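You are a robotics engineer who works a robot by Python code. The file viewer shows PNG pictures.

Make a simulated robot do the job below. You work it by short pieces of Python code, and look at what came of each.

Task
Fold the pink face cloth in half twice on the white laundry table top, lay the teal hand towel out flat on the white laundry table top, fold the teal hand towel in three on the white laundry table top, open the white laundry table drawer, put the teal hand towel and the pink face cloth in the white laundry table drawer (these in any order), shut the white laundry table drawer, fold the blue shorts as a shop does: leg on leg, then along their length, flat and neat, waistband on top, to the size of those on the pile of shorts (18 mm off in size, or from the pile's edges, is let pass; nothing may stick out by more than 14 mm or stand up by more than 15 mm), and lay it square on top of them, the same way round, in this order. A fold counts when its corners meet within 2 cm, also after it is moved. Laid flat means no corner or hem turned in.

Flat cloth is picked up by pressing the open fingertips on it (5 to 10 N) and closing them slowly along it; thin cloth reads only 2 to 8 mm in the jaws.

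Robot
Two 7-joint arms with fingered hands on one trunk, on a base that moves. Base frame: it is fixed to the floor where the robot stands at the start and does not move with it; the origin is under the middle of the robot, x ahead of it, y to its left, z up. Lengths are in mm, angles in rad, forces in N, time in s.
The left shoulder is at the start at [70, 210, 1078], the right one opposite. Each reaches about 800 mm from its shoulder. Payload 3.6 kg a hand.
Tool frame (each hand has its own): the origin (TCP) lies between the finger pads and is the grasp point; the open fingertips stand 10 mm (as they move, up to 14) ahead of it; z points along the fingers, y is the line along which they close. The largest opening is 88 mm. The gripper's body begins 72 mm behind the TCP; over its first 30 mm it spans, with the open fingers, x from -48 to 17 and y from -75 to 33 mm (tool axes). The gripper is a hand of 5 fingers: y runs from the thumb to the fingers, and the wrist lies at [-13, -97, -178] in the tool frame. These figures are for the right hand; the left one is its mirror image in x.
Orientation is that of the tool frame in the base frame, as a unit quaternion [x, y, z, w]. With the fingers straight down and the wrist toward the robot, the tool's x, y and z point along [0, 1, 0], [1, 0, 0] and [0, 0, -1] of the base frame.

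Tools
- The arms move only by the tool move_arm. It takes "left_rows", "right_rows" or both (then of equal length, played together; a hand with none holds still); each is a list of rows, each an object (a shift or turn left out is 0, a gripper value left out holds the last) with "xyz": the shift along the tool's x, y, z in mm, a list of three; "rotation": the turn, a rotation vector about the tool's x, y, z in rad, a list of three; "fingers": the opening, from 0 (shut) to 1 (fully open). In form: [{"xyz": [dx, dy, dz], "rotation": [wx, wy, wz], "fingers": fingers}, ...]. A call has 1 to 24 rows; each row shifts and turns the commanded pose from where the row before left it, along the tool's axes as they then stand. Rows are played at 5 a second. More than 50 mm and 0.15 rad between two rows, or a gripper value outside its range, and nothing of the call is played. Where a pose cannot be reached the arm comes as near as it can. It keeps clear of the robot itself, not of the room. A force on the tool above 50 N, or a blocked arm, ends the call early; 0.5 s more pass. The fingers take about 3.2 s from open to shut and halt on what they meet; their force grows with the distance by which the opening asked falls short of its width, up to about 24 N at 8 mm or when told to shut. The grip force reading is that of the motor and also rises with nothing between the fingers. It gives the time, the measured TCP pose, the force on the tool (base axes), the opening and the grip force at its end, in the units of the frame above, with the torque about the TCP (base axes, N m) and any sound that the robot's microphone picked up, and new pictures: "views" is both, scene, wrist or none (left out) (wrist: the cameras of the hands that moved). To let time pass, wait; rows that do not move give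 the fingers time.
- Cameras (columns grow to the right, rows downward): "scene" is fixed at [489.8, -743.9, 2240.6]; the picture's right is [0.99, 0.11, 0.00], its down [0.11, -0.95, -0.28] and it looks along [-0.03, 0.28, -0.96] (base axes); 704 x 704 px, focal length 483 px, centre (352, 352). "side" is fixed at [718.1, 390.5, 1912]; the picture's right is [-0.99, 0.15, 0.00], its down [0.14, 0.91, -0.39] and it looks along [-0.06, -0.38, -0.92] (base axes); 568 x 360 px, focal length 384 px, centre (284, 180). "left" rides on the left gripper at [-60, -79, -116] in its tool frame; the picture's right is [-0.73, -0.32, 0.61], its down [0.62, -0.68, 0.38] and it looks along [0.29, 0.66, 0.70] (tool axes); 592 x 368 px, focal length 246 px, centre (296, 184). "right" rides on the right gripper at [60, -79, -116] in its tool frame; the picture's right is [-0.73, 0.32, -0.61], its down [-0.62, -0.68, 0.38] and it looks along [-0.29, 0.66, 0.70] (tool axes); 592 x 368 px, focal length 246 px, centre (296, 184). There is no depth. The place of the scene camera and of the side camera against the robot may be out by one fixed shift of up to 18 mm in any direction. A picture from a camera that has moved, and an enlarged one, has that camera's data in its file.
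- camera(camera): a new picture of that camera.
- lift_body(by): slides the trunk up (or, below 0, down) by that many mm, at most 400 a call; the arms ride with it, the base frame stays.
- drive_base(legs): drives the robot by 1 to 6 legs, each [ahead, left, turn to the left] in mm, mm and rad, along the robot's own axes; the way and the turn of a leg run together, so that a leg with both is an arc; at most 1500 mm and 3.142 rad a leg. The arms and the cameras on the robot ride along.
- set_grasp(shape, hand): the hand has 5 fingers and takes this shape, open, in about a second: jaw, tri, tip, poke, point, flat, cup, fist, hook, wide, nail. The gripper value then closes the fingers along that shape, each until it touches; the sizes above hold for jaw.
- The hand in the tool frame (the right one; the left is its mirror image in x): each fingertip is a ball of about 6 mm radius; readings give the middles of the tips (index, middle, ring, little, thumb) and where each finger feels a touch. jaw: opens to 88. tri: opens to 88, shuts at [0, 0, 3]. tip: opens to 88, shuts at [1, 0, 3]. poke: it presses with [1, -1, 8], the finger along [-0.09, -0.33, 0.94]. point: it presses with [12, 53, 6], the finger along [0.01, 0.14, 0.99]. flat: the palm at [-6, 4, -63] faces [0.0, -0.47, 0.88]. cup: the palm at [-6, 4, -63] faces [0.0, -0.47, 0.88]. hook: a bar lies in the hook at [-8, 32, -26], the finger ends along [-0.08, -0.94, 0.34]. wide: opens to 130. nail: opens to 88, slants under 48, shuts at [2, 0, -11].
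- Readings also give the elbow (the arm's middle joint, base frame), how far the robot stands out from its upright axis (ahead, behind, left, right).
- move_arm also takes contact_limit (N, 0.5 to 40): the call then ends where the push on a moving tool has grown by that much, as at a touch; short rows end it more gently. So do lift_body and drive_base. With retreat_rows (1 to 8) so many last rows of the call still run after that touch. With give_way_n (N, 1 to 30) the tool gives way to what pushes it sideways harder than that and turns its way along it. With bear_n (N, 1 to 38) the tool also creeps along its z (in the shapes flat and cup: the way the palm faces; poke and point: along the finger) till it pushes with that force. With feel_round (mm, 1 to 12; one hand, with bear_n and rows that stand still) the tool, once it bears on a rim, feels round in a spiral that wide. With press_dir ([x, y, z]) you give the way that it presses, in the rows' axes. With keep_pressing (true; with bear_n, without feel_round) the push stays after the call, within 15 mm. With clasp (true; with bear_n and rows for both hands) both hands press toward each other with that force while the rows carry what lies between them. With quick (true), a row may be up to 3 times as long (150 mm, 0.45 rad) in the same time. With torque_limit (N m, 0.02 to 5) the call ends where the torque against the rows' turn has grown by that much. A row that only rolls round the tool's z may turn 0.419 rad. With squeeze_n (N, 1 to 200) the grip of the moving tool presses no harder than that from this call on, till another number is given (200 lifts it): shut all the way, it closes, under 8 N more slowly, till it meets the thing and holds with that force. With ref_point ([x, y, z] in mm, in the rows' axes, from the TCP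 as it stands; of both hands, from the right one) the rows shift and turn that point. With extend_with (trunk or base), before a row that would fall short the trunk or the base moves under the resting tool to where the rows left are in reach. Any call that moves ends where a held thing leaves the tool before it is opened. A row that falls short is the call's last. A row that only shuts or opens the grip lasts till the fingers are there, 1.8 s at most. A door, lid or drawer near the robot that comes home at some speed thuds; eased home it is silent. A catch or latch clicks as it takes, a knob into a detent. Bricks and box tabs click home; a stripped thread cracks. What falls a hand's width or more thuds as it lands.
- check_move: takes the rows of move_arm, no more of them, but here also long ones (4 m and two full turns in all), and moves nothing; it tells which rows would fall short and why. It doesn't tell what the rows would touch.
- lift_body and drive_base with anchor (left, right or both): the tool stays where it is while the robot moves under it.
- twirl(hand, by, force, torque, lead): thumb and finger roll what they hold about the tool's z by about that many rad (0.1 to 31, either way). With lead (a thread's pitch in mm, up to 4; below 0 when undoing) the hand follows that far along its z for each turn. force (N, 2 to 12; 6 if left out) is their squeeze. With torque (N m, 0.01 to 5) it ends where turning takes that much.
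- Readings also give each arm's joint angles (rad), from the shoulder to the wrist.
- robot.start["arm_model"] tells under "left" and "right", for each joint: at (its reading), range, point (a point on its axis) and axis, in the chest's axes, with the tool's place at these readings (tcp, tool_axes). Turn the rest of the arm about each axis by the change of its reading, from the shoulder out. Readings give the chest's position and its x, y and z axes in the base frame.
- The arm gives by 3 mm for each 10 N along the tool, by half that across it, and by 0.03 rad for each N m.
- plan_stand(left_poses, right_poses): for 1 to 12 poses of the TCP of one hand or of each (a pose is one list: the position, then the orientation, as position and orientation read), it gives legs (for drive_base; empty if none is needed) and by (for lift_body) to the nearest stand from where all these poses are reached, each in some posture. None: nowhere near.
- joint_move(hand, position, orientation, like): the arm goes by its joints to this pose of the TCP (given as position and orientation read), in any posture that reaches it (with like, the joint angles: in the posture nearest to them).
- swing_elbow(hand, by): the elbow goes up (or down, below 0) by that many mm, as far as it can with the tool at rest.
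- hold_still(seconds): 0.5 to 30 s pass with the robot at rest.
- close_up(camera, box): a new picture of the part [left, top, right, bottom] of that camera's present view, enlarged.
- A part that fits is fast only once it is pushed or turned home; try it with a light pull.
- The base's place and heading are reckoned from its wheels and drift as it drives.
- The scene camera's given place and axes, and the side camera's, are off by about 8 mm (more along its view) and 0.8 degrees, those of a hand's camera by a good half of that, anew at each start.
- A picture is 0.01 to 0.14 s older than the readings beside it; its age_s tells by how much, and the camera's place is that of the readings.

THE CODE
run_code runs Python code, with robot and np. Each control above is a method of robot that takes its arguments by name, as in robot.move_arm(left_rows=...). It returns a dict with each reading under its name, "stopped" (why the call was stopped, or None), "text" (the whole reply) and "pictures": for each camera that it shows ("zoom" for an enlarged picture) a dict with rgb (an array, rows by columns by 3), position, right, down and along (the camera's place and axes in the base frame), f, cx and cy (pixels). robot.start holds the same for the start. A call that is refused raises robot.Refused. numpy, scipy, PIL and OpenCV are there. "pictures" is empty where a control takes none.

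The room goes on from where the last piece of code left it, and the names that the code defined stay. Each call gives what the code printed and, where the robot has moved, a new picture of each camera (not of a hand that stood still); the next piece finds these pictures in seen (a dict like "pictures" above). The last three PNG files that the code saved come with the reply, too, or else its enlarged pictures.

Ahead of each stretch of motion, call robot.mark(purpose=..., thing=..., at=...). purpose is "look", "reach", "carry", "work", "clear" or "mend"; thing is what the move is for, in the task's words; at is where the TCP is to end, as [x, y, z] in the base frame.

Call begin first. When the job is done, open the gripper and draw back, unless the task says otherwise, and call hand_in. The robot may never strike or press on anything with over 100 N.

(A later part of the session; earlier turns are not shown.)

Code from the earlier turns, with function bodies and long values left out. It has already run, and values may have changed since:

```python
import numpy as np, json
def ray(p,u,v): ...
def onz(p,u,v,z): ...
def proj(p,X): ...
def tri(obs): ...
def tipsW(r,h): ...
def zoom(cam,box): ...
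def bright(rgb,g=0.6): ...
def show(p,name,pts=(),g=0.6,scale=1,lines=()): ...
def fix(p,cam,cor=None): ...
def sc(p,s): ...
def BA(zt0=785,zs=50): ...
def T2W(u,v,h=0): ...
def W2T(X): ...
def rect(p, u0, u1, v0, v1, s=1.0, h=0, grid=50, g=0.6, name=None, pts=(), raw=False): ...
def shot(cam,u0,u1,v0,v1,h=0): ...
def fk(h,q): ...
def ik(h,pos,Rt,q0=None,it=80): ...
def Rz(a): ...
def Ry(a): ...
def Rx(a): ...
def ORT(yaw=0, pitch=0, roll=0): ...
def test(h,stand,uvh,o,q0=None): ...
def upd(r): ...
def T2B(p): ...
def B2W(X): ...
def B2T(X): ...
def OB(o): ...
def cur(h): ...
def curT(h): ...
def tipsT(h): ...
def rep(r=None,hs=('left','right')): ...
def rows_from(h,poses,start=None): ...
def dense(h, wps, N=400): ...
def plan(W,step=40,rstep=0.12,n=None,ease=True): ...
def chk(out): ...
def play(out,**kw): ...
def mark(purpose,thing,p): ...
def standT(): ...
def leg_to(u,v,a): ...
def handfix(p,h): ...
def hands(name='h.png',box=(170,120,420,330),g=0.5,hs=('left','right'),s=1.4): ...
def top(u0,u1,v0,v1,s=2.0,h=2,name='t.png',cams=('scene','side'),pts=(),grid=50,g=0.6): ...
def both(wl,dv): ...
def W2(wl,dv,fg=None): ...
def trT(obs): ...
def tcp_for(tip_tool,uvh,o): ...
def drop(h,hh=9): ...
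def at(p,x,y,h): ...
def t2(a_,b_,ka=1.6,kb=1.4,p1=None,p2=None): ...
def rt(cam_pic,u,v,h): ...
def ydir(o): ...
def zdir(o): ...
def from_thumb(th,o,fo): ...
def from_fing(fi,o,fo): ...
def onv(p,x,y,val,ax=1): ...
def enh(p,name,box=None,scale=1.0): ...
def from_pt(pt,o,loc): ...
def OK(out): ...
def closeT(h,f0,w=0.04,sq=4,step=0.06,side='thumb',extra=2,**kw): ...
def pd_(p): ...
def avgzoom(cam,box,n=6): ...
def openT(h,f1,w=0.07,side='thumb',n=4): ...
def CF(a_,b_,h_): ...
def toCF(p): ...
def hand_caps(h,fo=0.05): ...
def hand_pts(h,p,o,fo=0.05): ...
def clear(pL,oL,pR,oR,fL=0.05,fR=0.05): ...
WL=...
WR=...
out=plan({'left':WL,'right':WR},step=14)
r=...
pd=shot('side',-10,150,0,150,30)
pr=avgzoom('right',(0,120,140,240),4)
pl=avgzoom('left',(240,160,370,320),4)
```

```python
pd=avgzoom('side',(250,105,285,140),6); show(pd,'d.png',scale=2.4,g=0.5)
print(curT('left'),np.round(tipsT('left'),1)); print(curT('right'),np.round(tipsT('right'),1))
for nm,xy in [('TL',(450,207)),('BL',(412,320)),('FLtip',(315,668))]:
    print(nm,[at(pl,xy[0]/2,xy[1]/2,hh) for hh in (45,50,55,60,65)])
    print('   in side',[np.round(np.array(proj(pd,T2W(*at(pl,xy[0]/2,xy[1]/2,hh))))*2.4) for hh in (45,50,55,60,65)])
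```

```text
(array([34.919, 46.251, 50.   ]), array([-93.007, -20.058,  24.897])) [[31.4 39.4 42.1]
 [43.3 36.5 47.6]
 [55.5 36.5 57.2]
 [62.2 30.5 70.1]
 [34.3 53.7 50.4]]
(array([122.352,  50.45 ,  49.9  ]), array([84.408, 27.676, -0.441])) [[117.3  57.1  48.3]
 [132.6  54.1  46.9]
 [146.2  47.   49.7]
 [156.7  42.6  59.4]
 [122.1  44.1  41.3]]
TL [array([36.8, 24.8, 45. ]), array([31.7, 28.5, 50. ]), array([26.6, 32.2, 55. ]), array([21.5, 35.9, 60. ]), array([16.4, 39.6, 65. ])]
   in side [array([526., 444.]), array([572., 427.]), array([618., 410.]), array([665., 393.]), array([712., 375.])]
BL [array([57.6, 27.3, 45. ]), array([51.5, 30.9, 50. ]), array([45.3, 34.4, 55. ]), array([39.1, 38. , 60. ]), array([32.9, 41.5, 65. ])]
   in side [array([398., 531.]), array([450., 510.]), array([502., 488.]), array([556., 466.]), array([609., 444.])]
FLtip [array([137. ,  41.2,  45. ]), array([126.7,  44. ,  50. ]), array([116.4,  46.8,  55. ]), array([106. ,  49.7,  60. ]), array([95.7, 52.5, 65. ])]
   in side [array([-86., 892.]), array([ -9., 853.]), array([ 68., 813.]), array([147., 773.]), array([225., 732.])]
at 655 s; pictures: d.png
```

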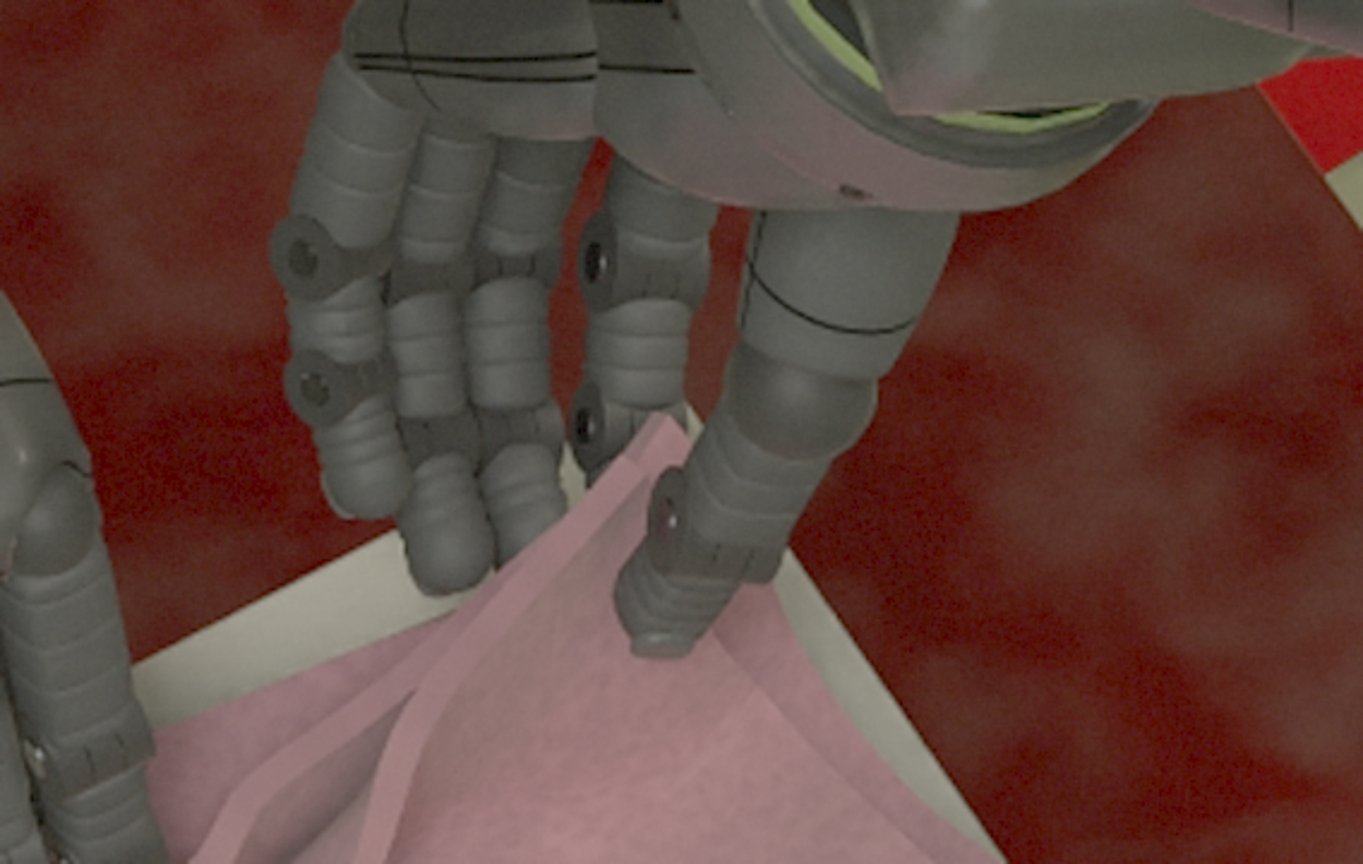

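```python
WL=[((36,45.5,38),(-93,-20,25),None)]
WR=[((124,40,32),(84,30),None)]
print(clear(WL[0][0],WL[0][1],WR[0][0],(84,30,0),0.3,0.3))
out=plan({'left':WL,'right':WR},step=5)
if OK(out):
    mark('work','pink face cloth',WL[-1][0])
    r=play(out); rep(r); print(r['stopped'])
    pd=shot('side',-10,150,0,150,30); show(pd,'d.png',scale=2.2)
    pr=avgzoom('right',(0,120,300,330),3); show(pr,'r.png',scale=2,g=0.45)
    pl=avgzoom('left',(220,140,480,368),3); show(pl,'l.png',scale=2,g=0.45)
```

```text
(37.2, 7, 13)
6 rows: every row is in reach
left fingertips at the last pose, as now bent (base frame): [[683.0, -264.0, 810.0], [696.0, -262.0, 815.0], [707.0, -258.0, 825.0], [716.0, -261.0, 838.0], [680.0, -250.0, 818.0]]
right fingertips at the last pose, as now bent (base frame): [[760.0, -223.0, 810.0], [776.0, -219.0, 808.0], [791.0, -221.0, 811.0], [803.0, -222.0, 820.0], [771.0, -233.0, 803.0]]
left T [35.6 45.3 37.8] o [-93.  -20.1  24.9] F [1.9, 0.9, 0.8] w 9.9 g 6.1 q [ 1.87 -0.09 -2.11  1.57  1.45 -0.7  -0.03]
right T [124.1  40.7  32.5] o [83.8 30.5  0. ] F [-0.8, 0.0, 1.2] w 0.0 g 5.9 q [ 0.84  0.62 -0.74  1.2   2.03 -1.23 -1.34]
t 657.0 chest z 1074.1
None
at 657 s; pictures: scene, right, left, side, d.png, r.png, l.png
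```

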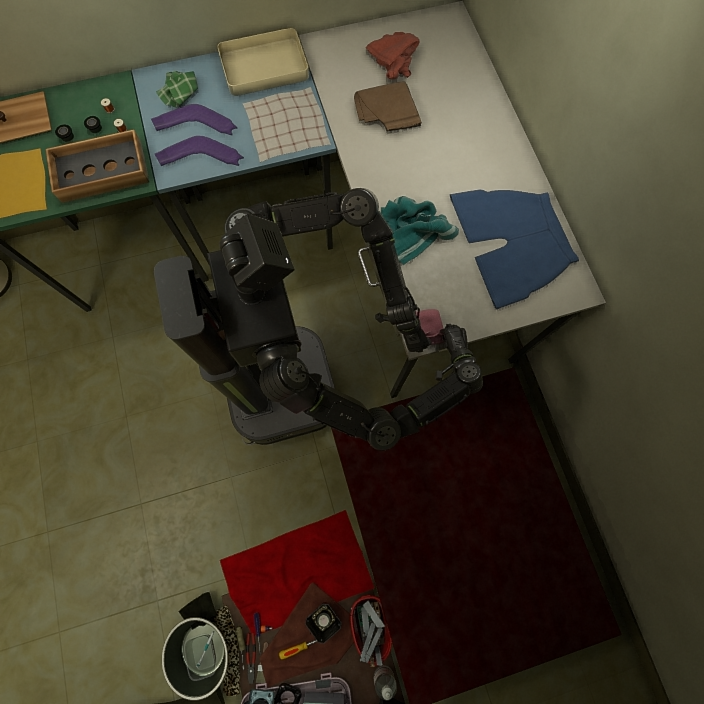

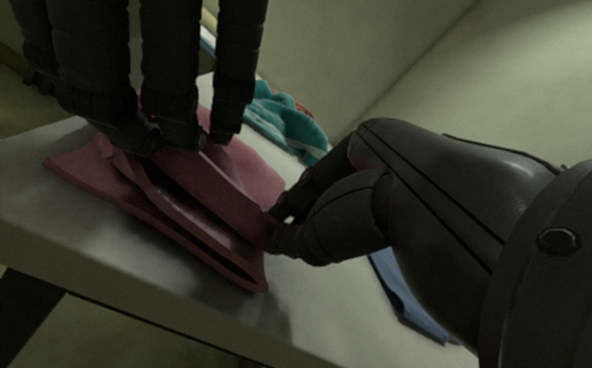

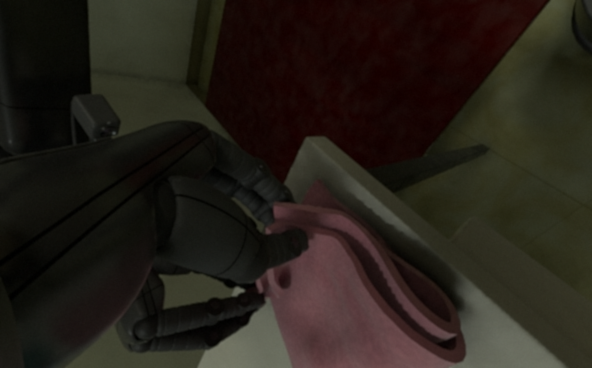

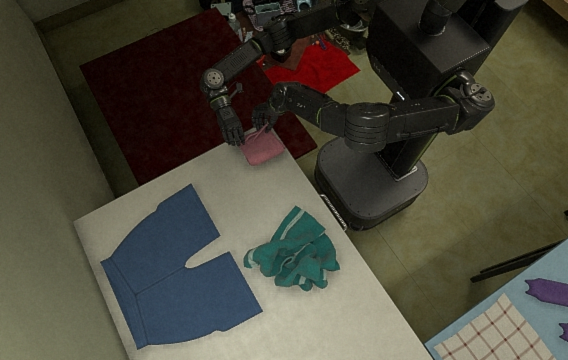

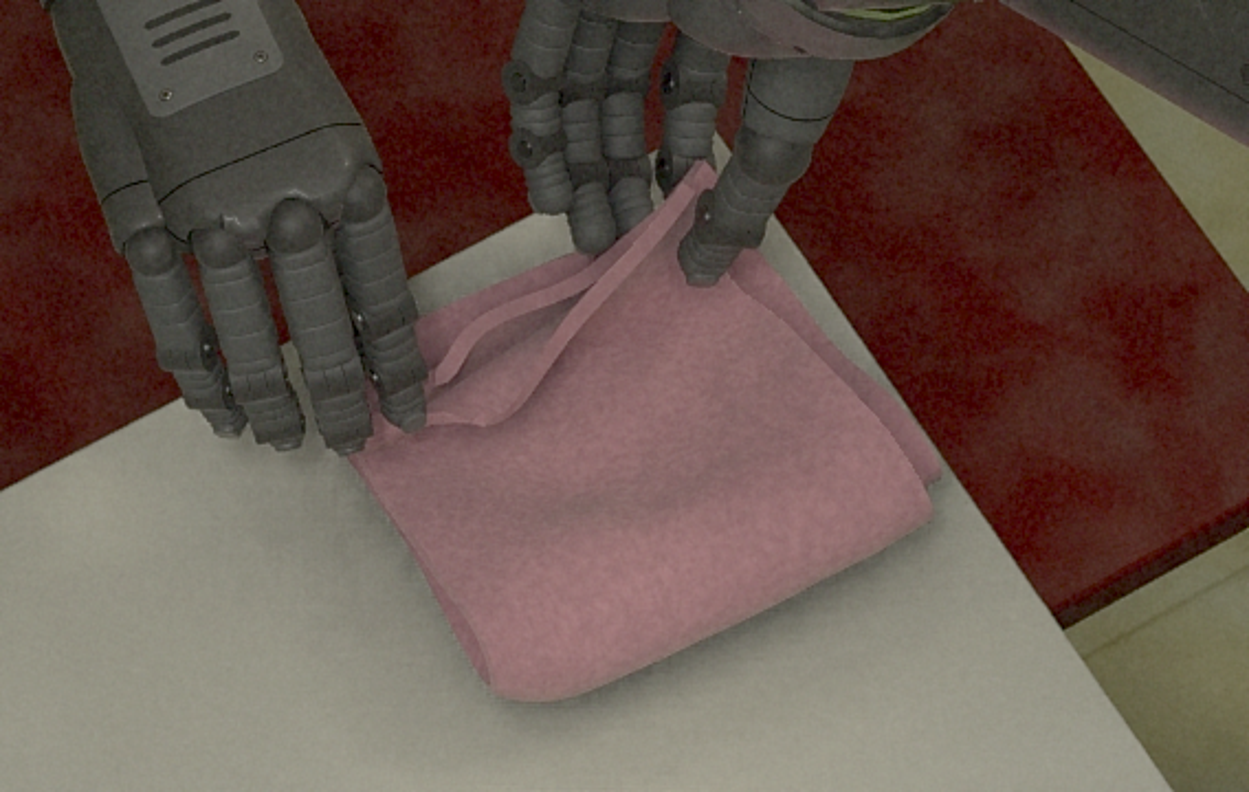

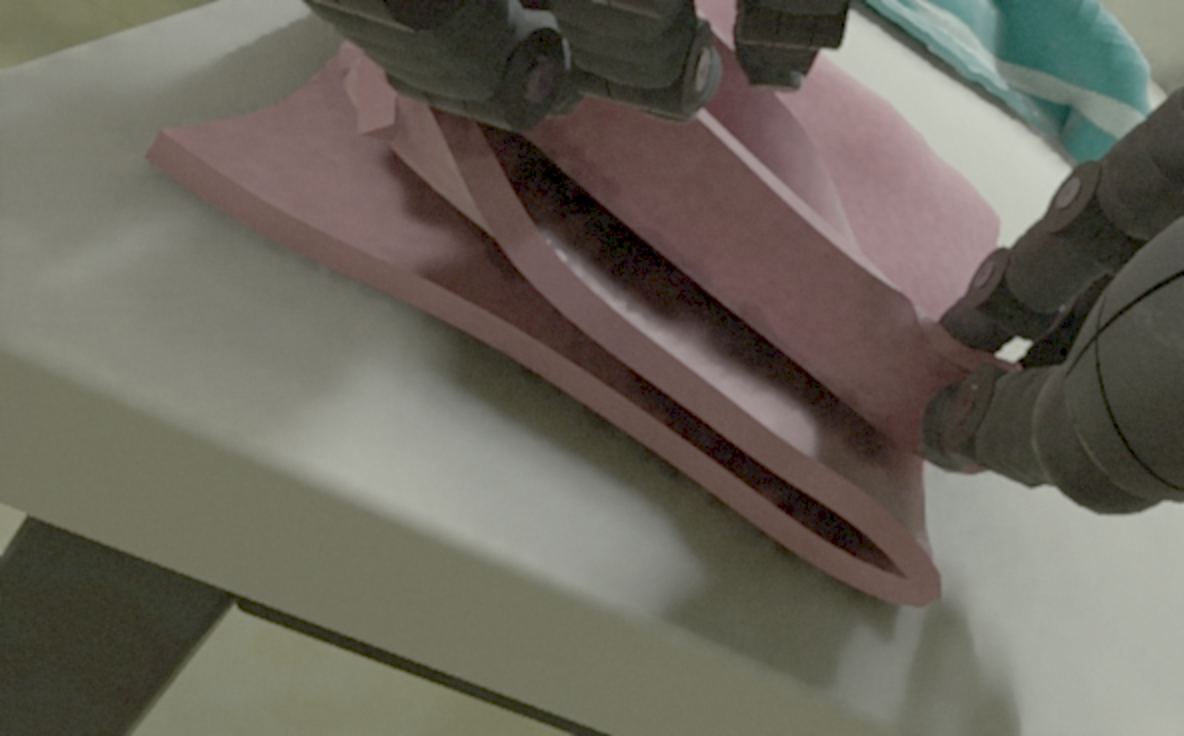

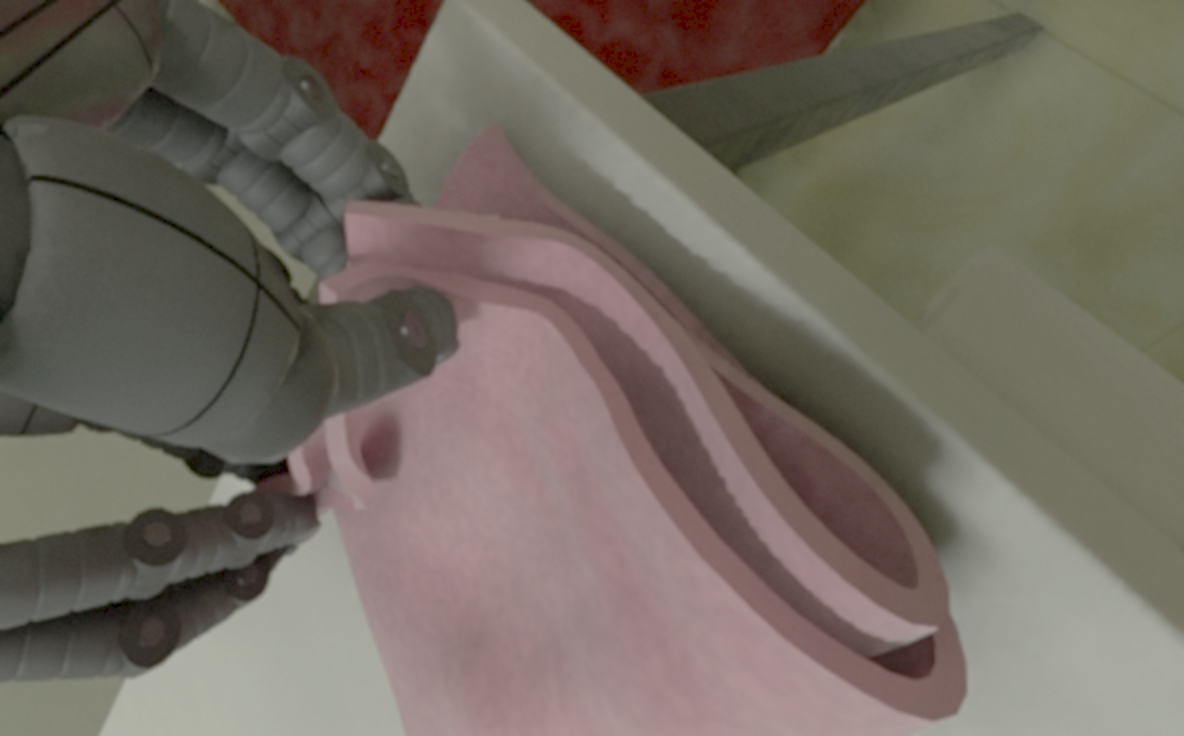

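```python
mark('clear','pink face cloth',(0,60,130))
oL=(-93,-20,25); oR=(84,30,0)
fiL=np.array(tipsT('left')[0]); thR=np.array(tipsT('right')[4])
pL,_=curT('left'); pR,_=curT('right')
yL=ORT(*oL)[:,1]; yR=ORT(*oR)[:,1]
PL=[];PR=[]
for ff,dl,dr,up in [(0.14,4,0,0),(0.22,11,1,0),(0.3,18,5,0),(0.38,25,12,1),(0.44,31,19,3),(0.46,35,25,9),(0.46,37,29,20)]:
    PL.append((T2B(pL-yL*44*(ff-0.06)+np.array([0,-dl,up])),OB(oL),ff))
    PR.append((T2B(pR+yR*44*(min(ff,0.36)-0.03)+np.array([0,-dr,up])),OB(oR),min(ff,0.36)))
out={'left_rows':rows_from('left',PL),'right_rows':rows_from('right',PR)}
print([clear(B2T(a_[0]),oL,B2T(b_[0]),oR,a_[2],b_[2])[0] for a_,b_ in zip(PL,PR)])
if OK(out):
    r=play(out); rep(r); print(r['stopped'])
    pd=shot('side',-10,150,0,150,30); show(pd,'d.png',scale=2.2)
    pr=avgzoom('right',(0,120,300,368),3); show(pr,'r.png',scale=2,g=0.45)
    pl=avgzoom('left',(220,140,520,368),3); show(pl,'l.png',scale=2,g=0.45)
```

```text
[34.4, 27.9, 24.3, 24.3, 26.4, 28.8, 30.7]
7 rows: every row is in reach
left fingertips at the last pose, as now bent (base frame): [[692.0, -283.0, 836.0], [705.0, -281.0, 841.0], [715.0, -276.0, 851.0], [724.0, -279.0, 864.0], [689.0, -268.0, 845.0]]
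right fingertips at the last pose, as now bent (base frame): [[768.0, -237.0, 838.0], [783.0, -234.0, 836.0], [798.0, -235.0, 838.0], [810.0, -236.0, 847.0], [777.0, -247.0, 831.0]]
left T [36.4 25.4 63.7] o [-93.  -20.1  24.9] F [0.5, 0.9, 0.3] w 38.7 g 0.1 q [ 1.74 -0.06 -1.88  1.51  1.37 -0.93 -0.12]
right T [125.5  23.5  58.9] o [83.9 30.1  0.2] F [-0.5, -0.1, -0.5] w 28.8 g 0.1 q [ 0.88  0.66 -0.73  1.22  2.05 -1.27 -1.3 ]
t 659.0 chest z 1073.7
None
at 659 s; pictures: scene, right, left, side, d.png, r.png, l.png
```

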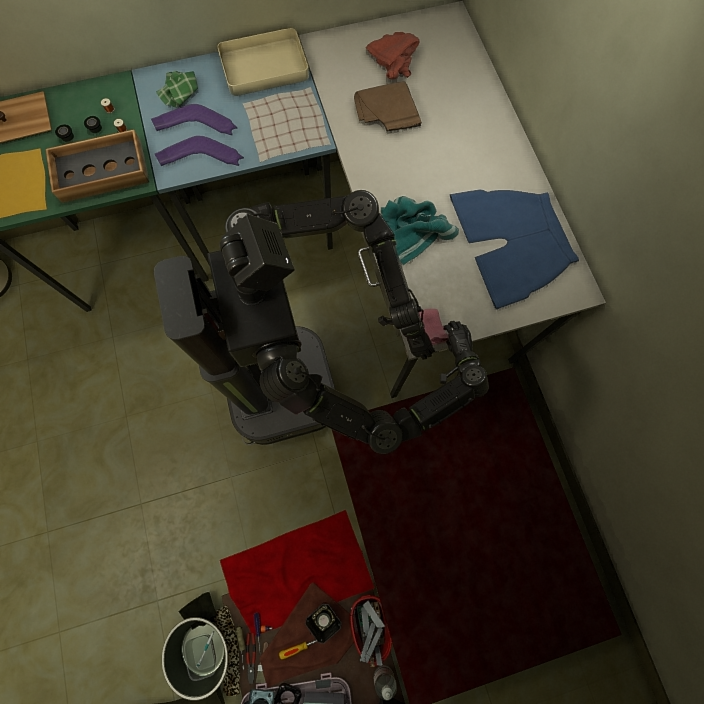

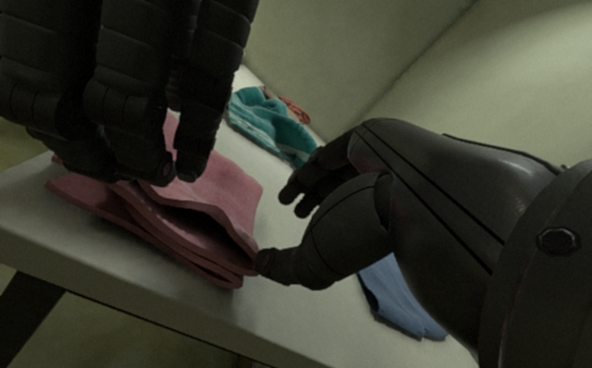

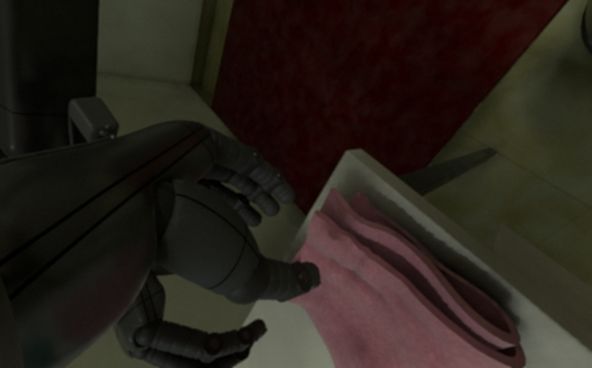

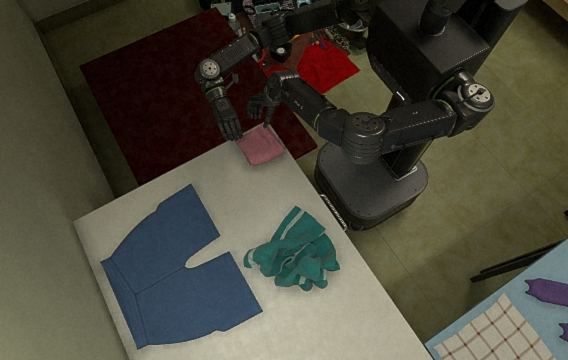

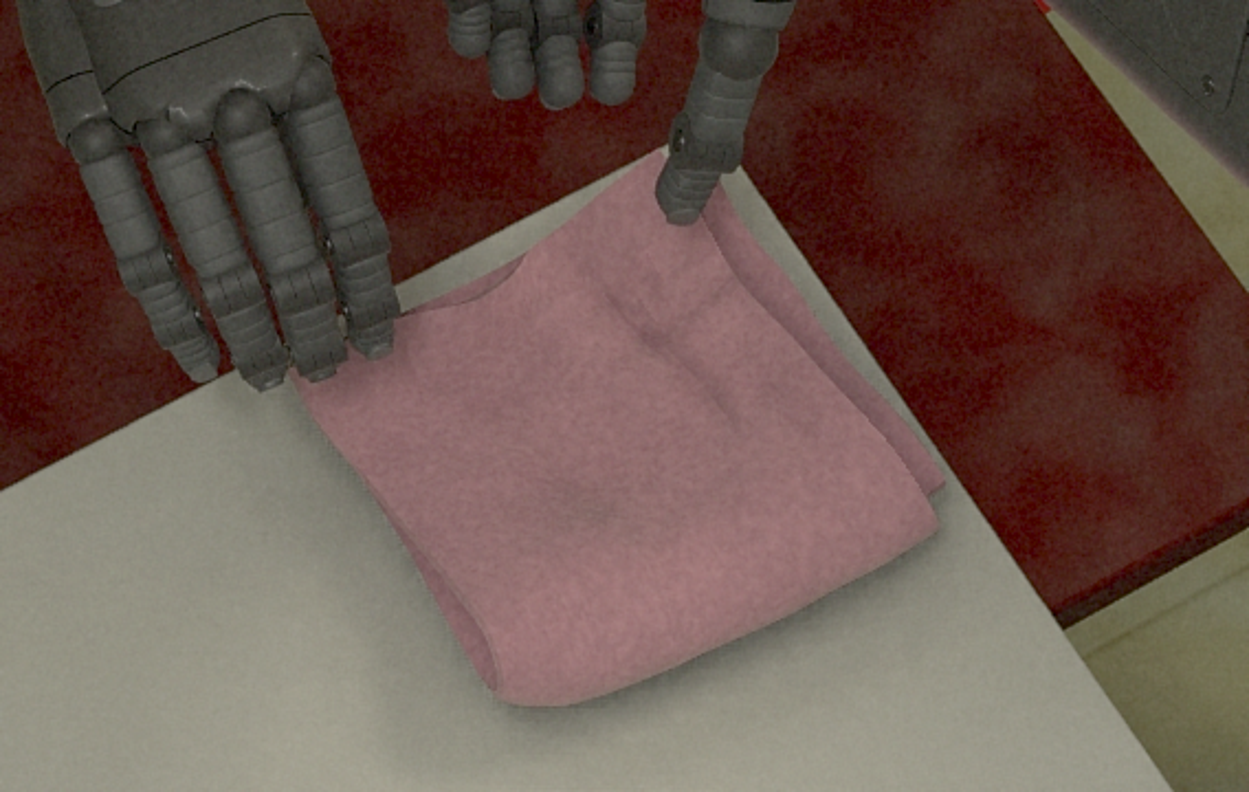

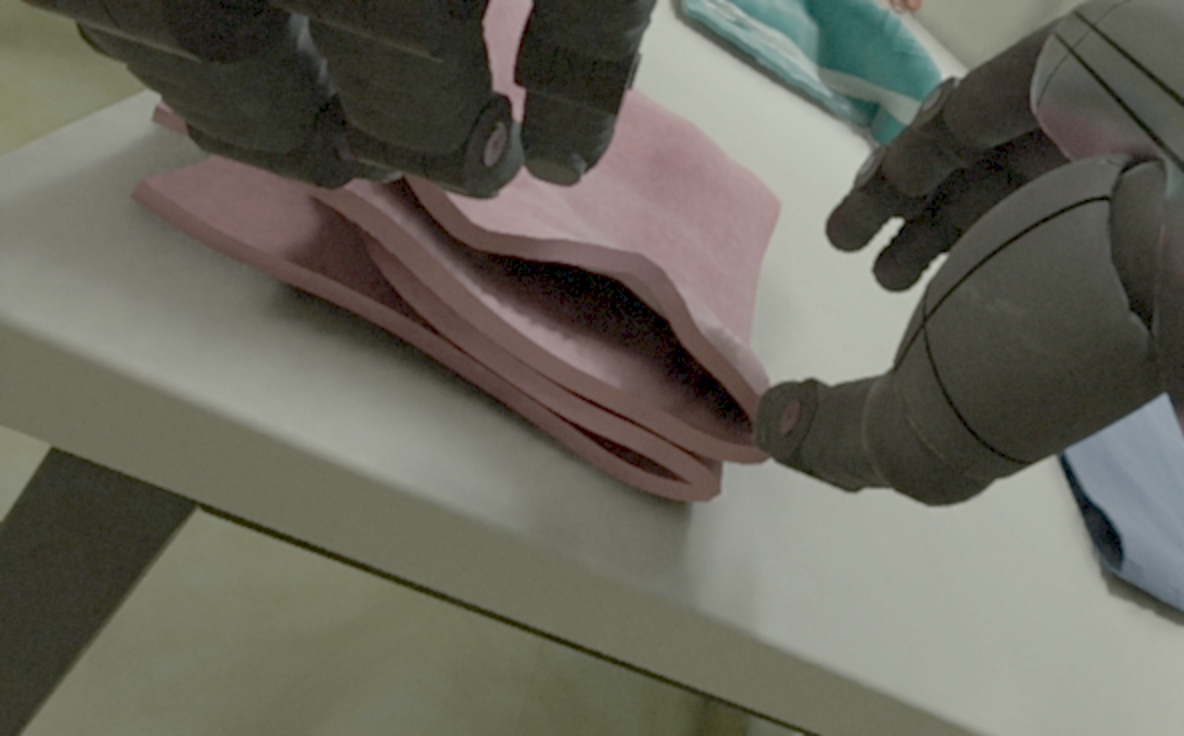

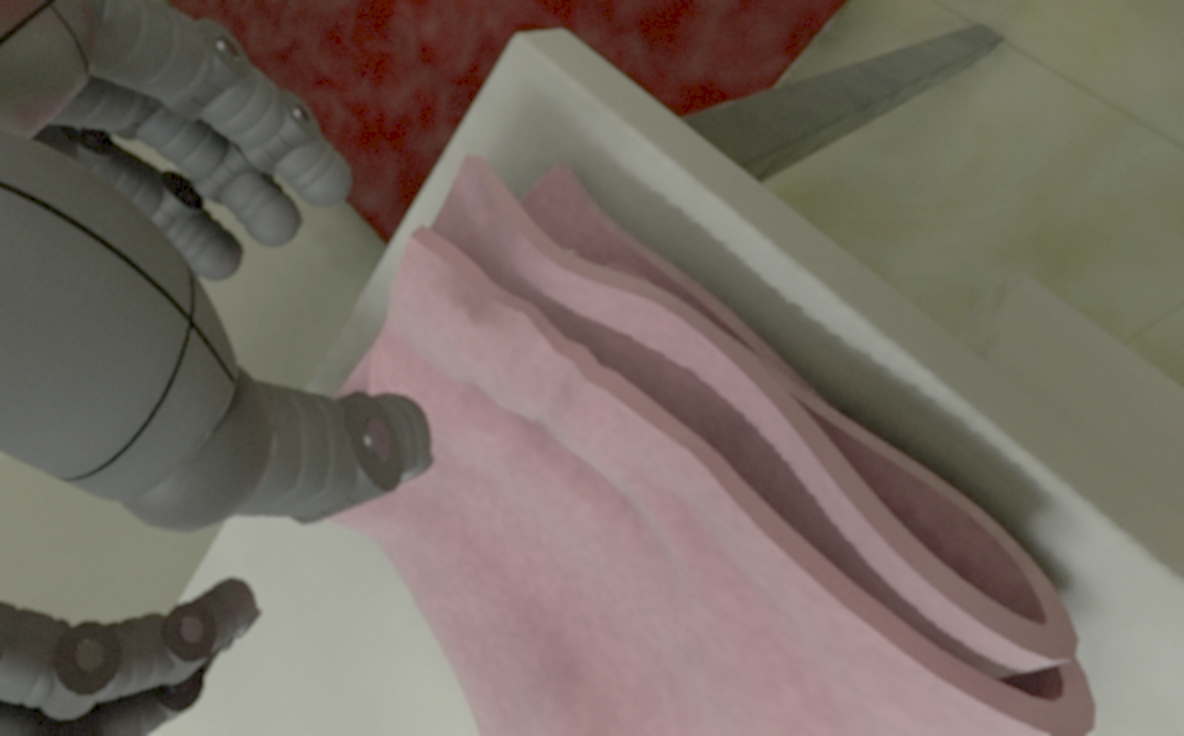

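```python
pl0=pl; pr0=pr; pd0=pd
mark('clear','pink face cloth',(0,190,130))
out=plan({'left':[((25,40,105),(-88,-12,18),0.4),((0,190,130),(-70,12,0),0.4)]},step=30)
if OK(out):
    r=play(out); rep(r,('left',))
    pr=avgzoom('right',(20,110,160,240),4); show(pr,'r.png',scale=2,g=0.45)
    ps=shot('scene',-5,155,-5,155,20); show(ps,'s.png',scale=1.4)
    pd=shot('side',-10,150,0,150,30); show(pd,'d.png',scale=2.2)
```

```text
10 rows: every row is in reach
left fingertips at the last pose, as now bent (base frame): [[609.0, -159.0, 911.0], [619.0, -150.0, 912.0], [629.0, -140.0, 915.0], [639.0, -132.0, 925.0], [578.0, -118.0, 901.0]]
left T [ -0.4 190.8 129.7] o [-70.2  12.5   0.3] F [-0.2, 0.7, 1.0] w 33.6 g 0.1 q [ 1.58  0.83 -1.61  2.14  1.43 -0.68  0.16]
t 661.6 chest z 1073.4
at 662 s; pictures: scene, left, side, r.png, s.png, d.png
```

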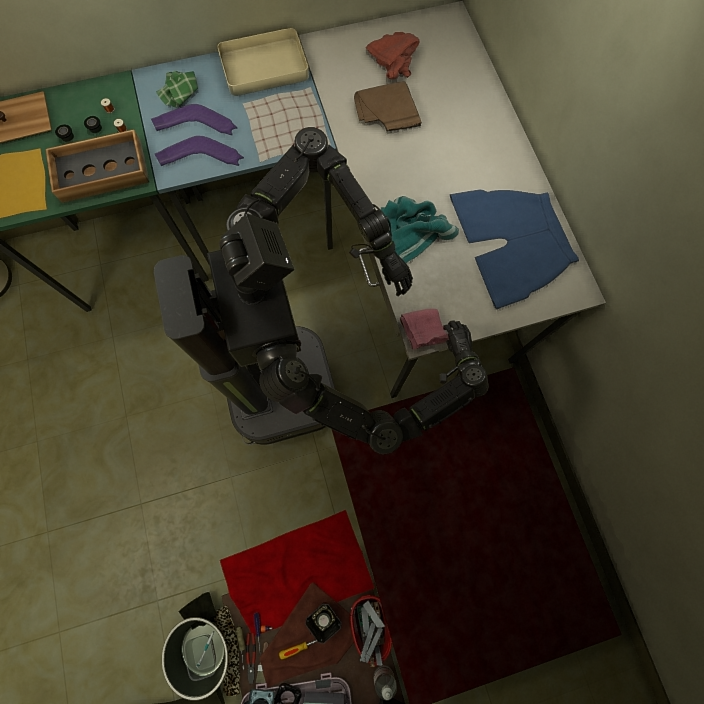

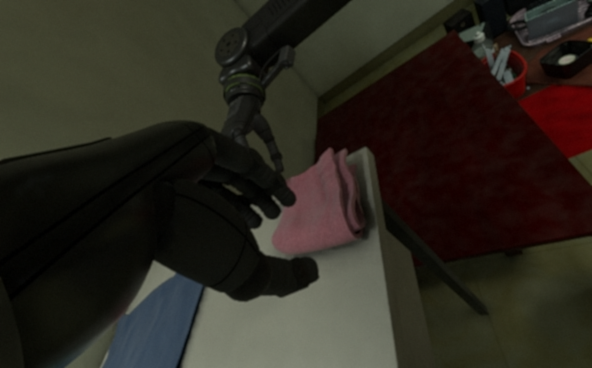

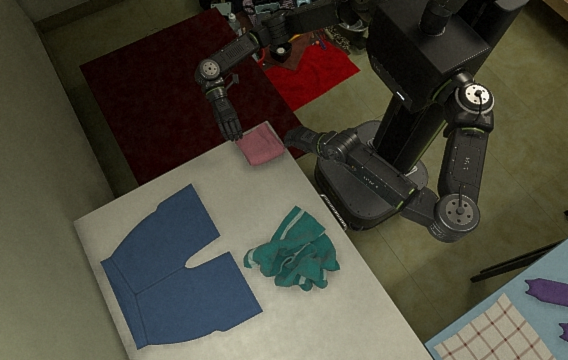

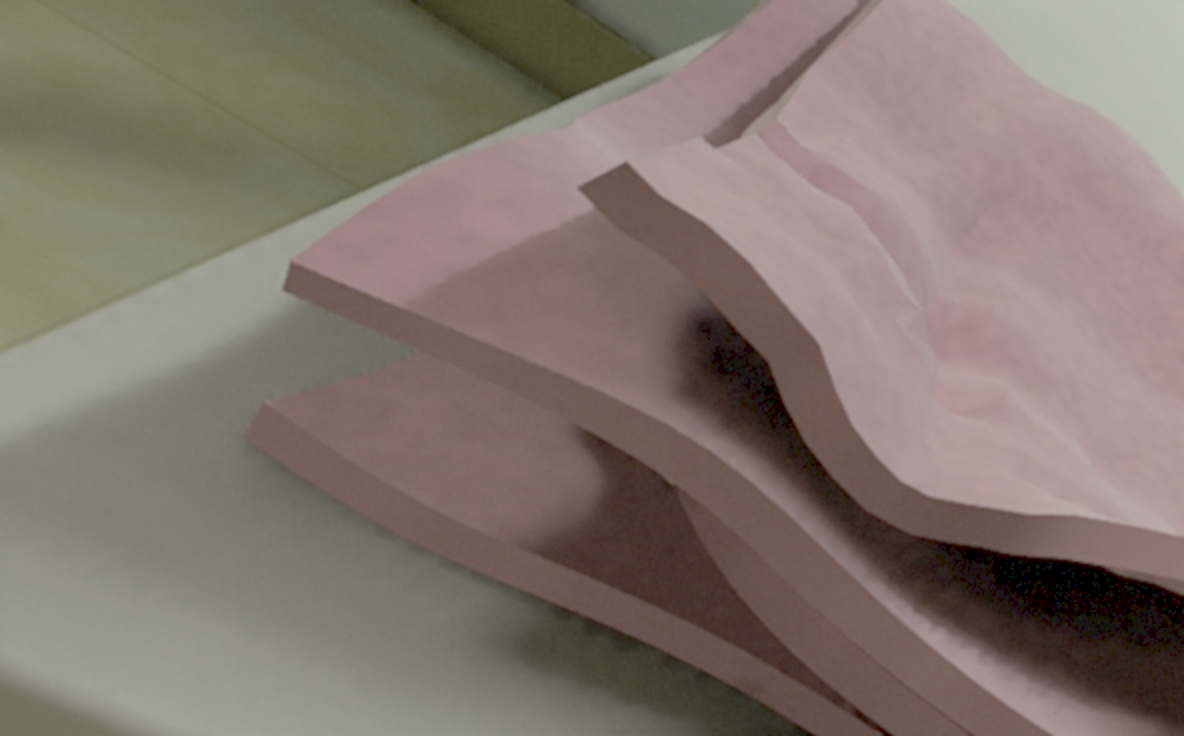

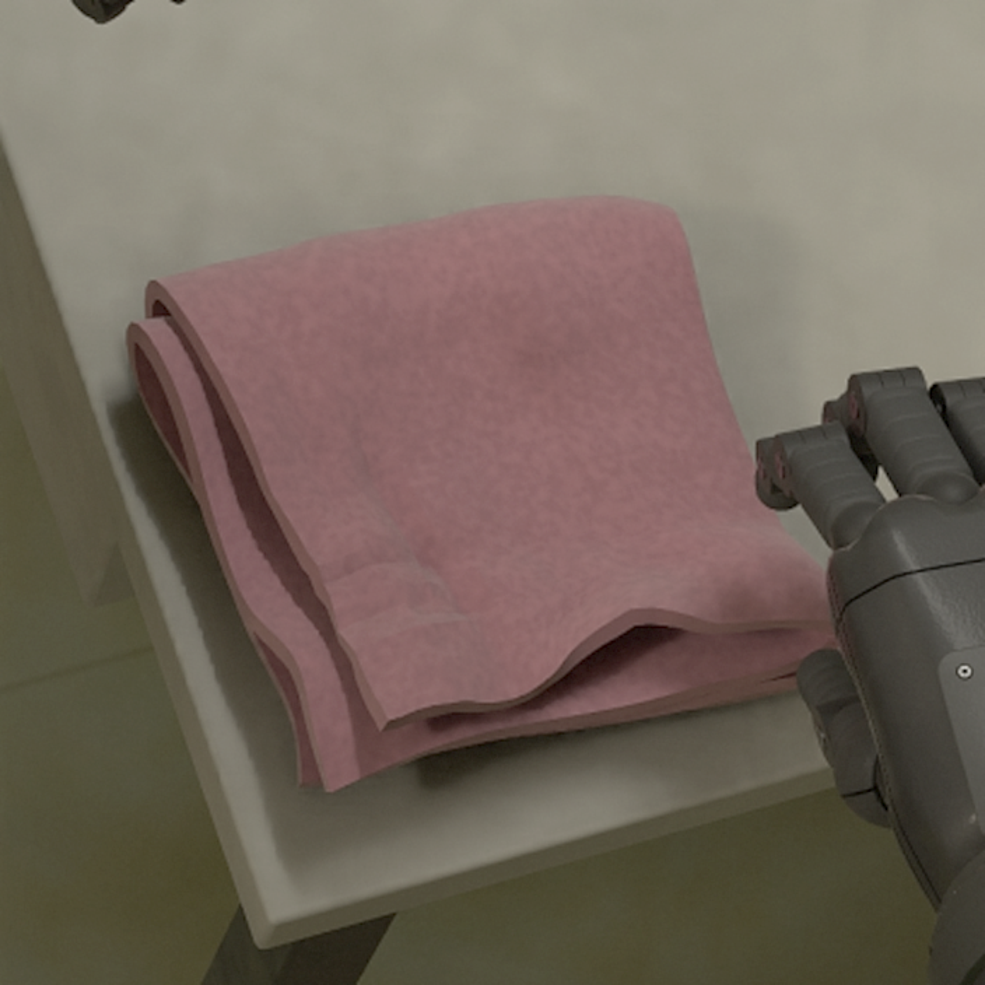

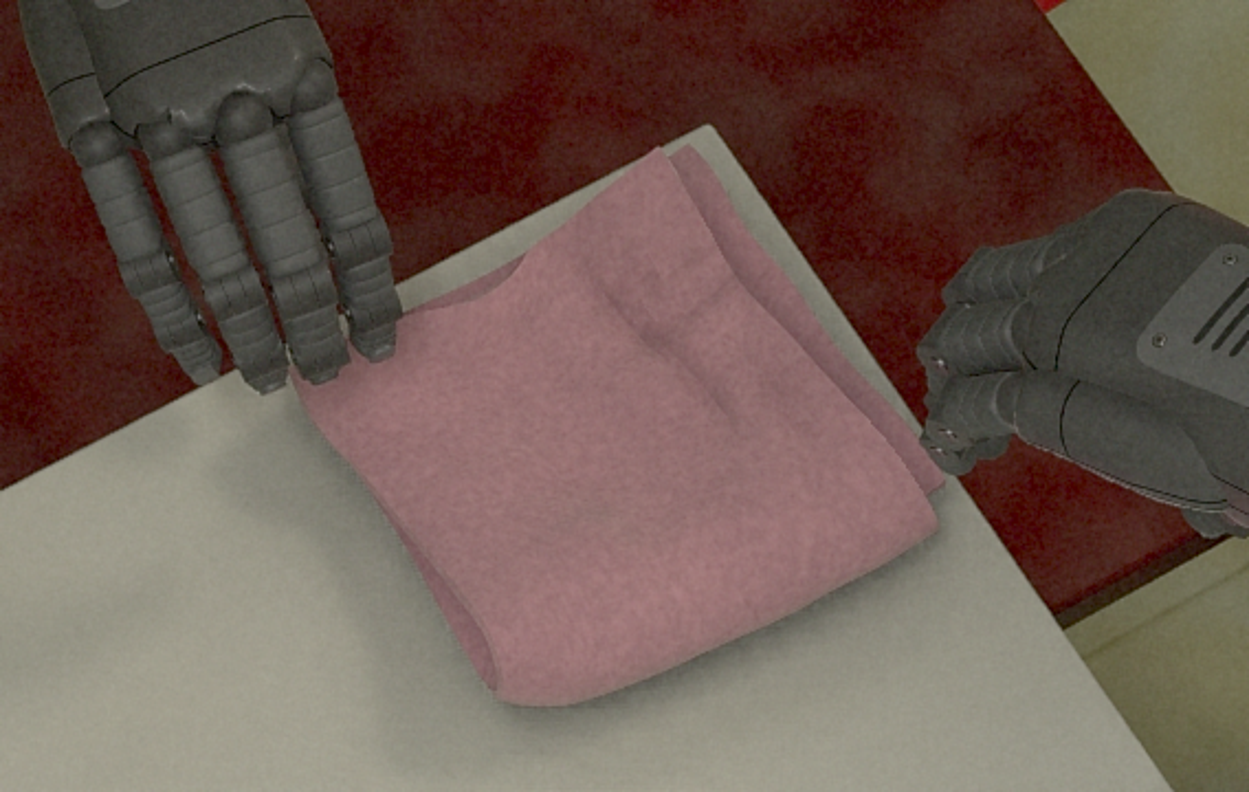

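```python
print('BR',trT([(pr,255/2,420/2),(pl0,562/2,165/2),(ps,302/1.4,783/1.4)]))
print('TL',trT([(pr,288/2,277/2),(pl0,475/2,156/2),(ps,330/1.4,790/1.4),(pd,689/2.2,145/2.2)]))
print('BL',trT([(pr,603/2,175/2),(pl0,421/2,229/2),(ps,386/1.4,726/1.4),(pd,659/2.2,148/2.2)]))
pl=avgzoom('left',(300,130,380,210),4); show(pl,'l.png',scale=2,g=0.45)
pr=avgzoom('right',(180,220,290,310),4); show(pr,'r.png',scale=2,g=0.45)
```

```text
BR (array([18.2, 26.9,  4.5]), [0.6, 0.9, 0.9])
TL (array([18.4, 18.8, 26.1]), [0.4, 1.1, 0.6, 0.7])
BL (array([29.6, 25. , 43.2]), [0.7, 1.4, 0.3, 0.9])
at 662 s; pictures: l.png, r.png
```

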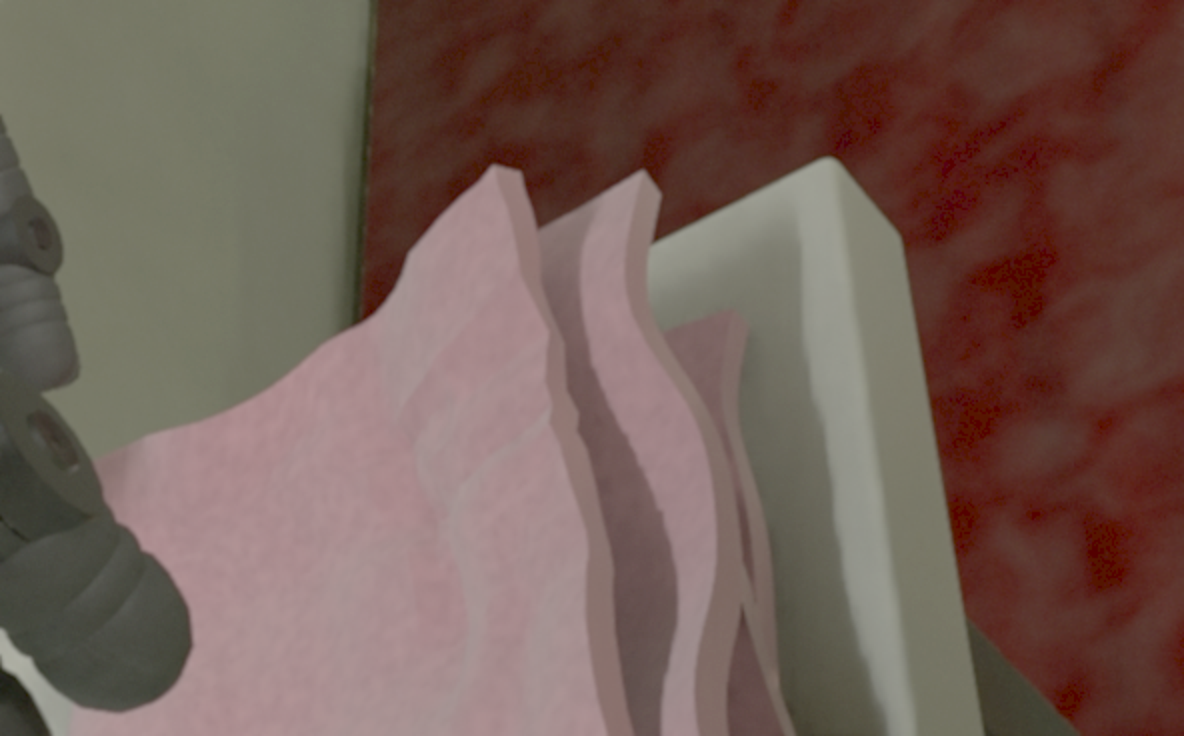

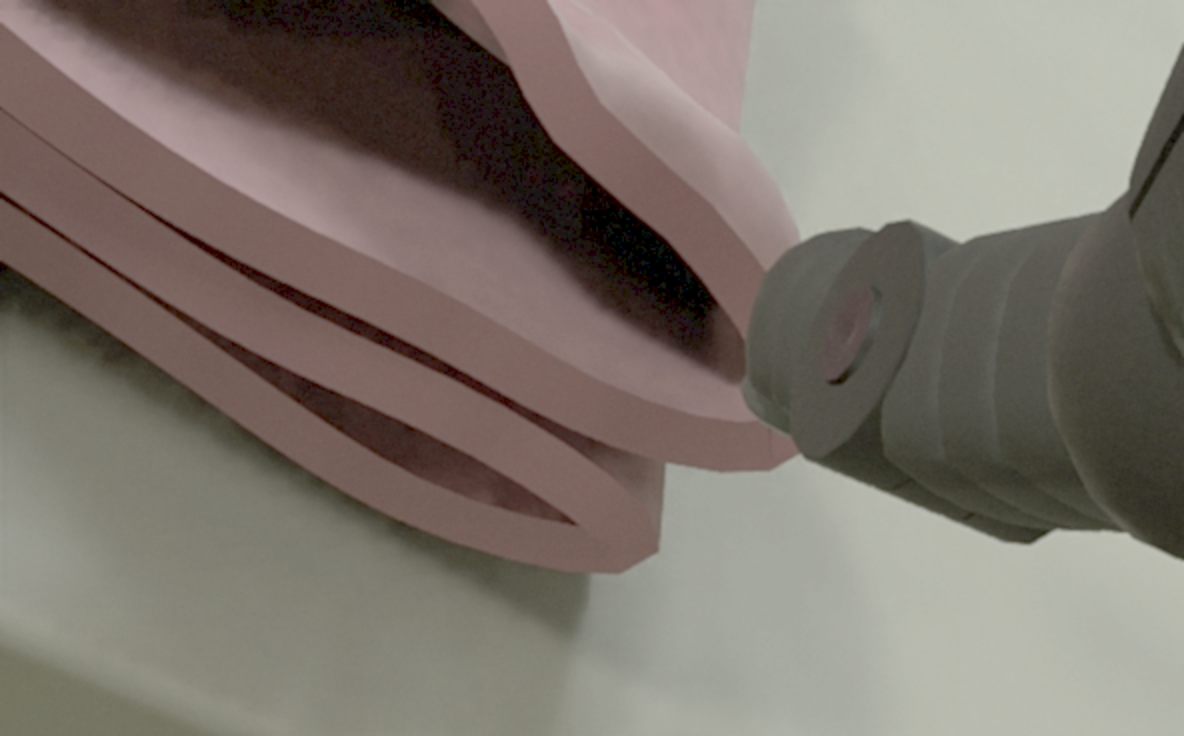

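```python
o=(62,58)
WR=[((85,0,62),(76,40),0.5),(from_thumb((10,2,22),o,0.6),o,0.6),(from_thumb((8,3,13),o,0.6),o,0.6)]
out=plan({'right':WR},step=30)
if OK(out):
    mark('reach','pink face cloth',WR[-1][0])
    r=play(out); rep(r,('right',)); print(np.round(tipsT('right'),1))
    pr1=pr
    pr=avgzoom('right',(215,170,325,280),4); show(pr,'r.png',scale=2,g=0.45)
    pl=avgzoom('left',(300,120,400,220),4); show(pl,'l.png',scale=1.6,g=0.45)
```

```text
8 rows: every row is in reach
right fingertips at the last pose, as now bent (base frame): [[673.0, -278.0, 838.0], [688.0, -279.0, 838.0], [701.0, -282.0, 841.0], [713.0, -291.0, 848.0], [676.0, -301.0, 802.0]]
right T [15.  15.3 42.2] o [62.2 57.4 -0.1] F [0.7, 0.4, -1.2] w 53.7 g 0.1 q [-0.    0.8  -0.24  1.83  2.45 -0.76 -1.65]
t 664.4 chest z 1074.1
[[19.8 34.3 67.6]
 [33.5 28.  67.9]
 [43.1 19.9 69.3]
 [50.7  8.2 74.1]
 [ 7.4  1.8 11.9]]
at 664 s; pictures: scene, right, side, r.png, l.png
```

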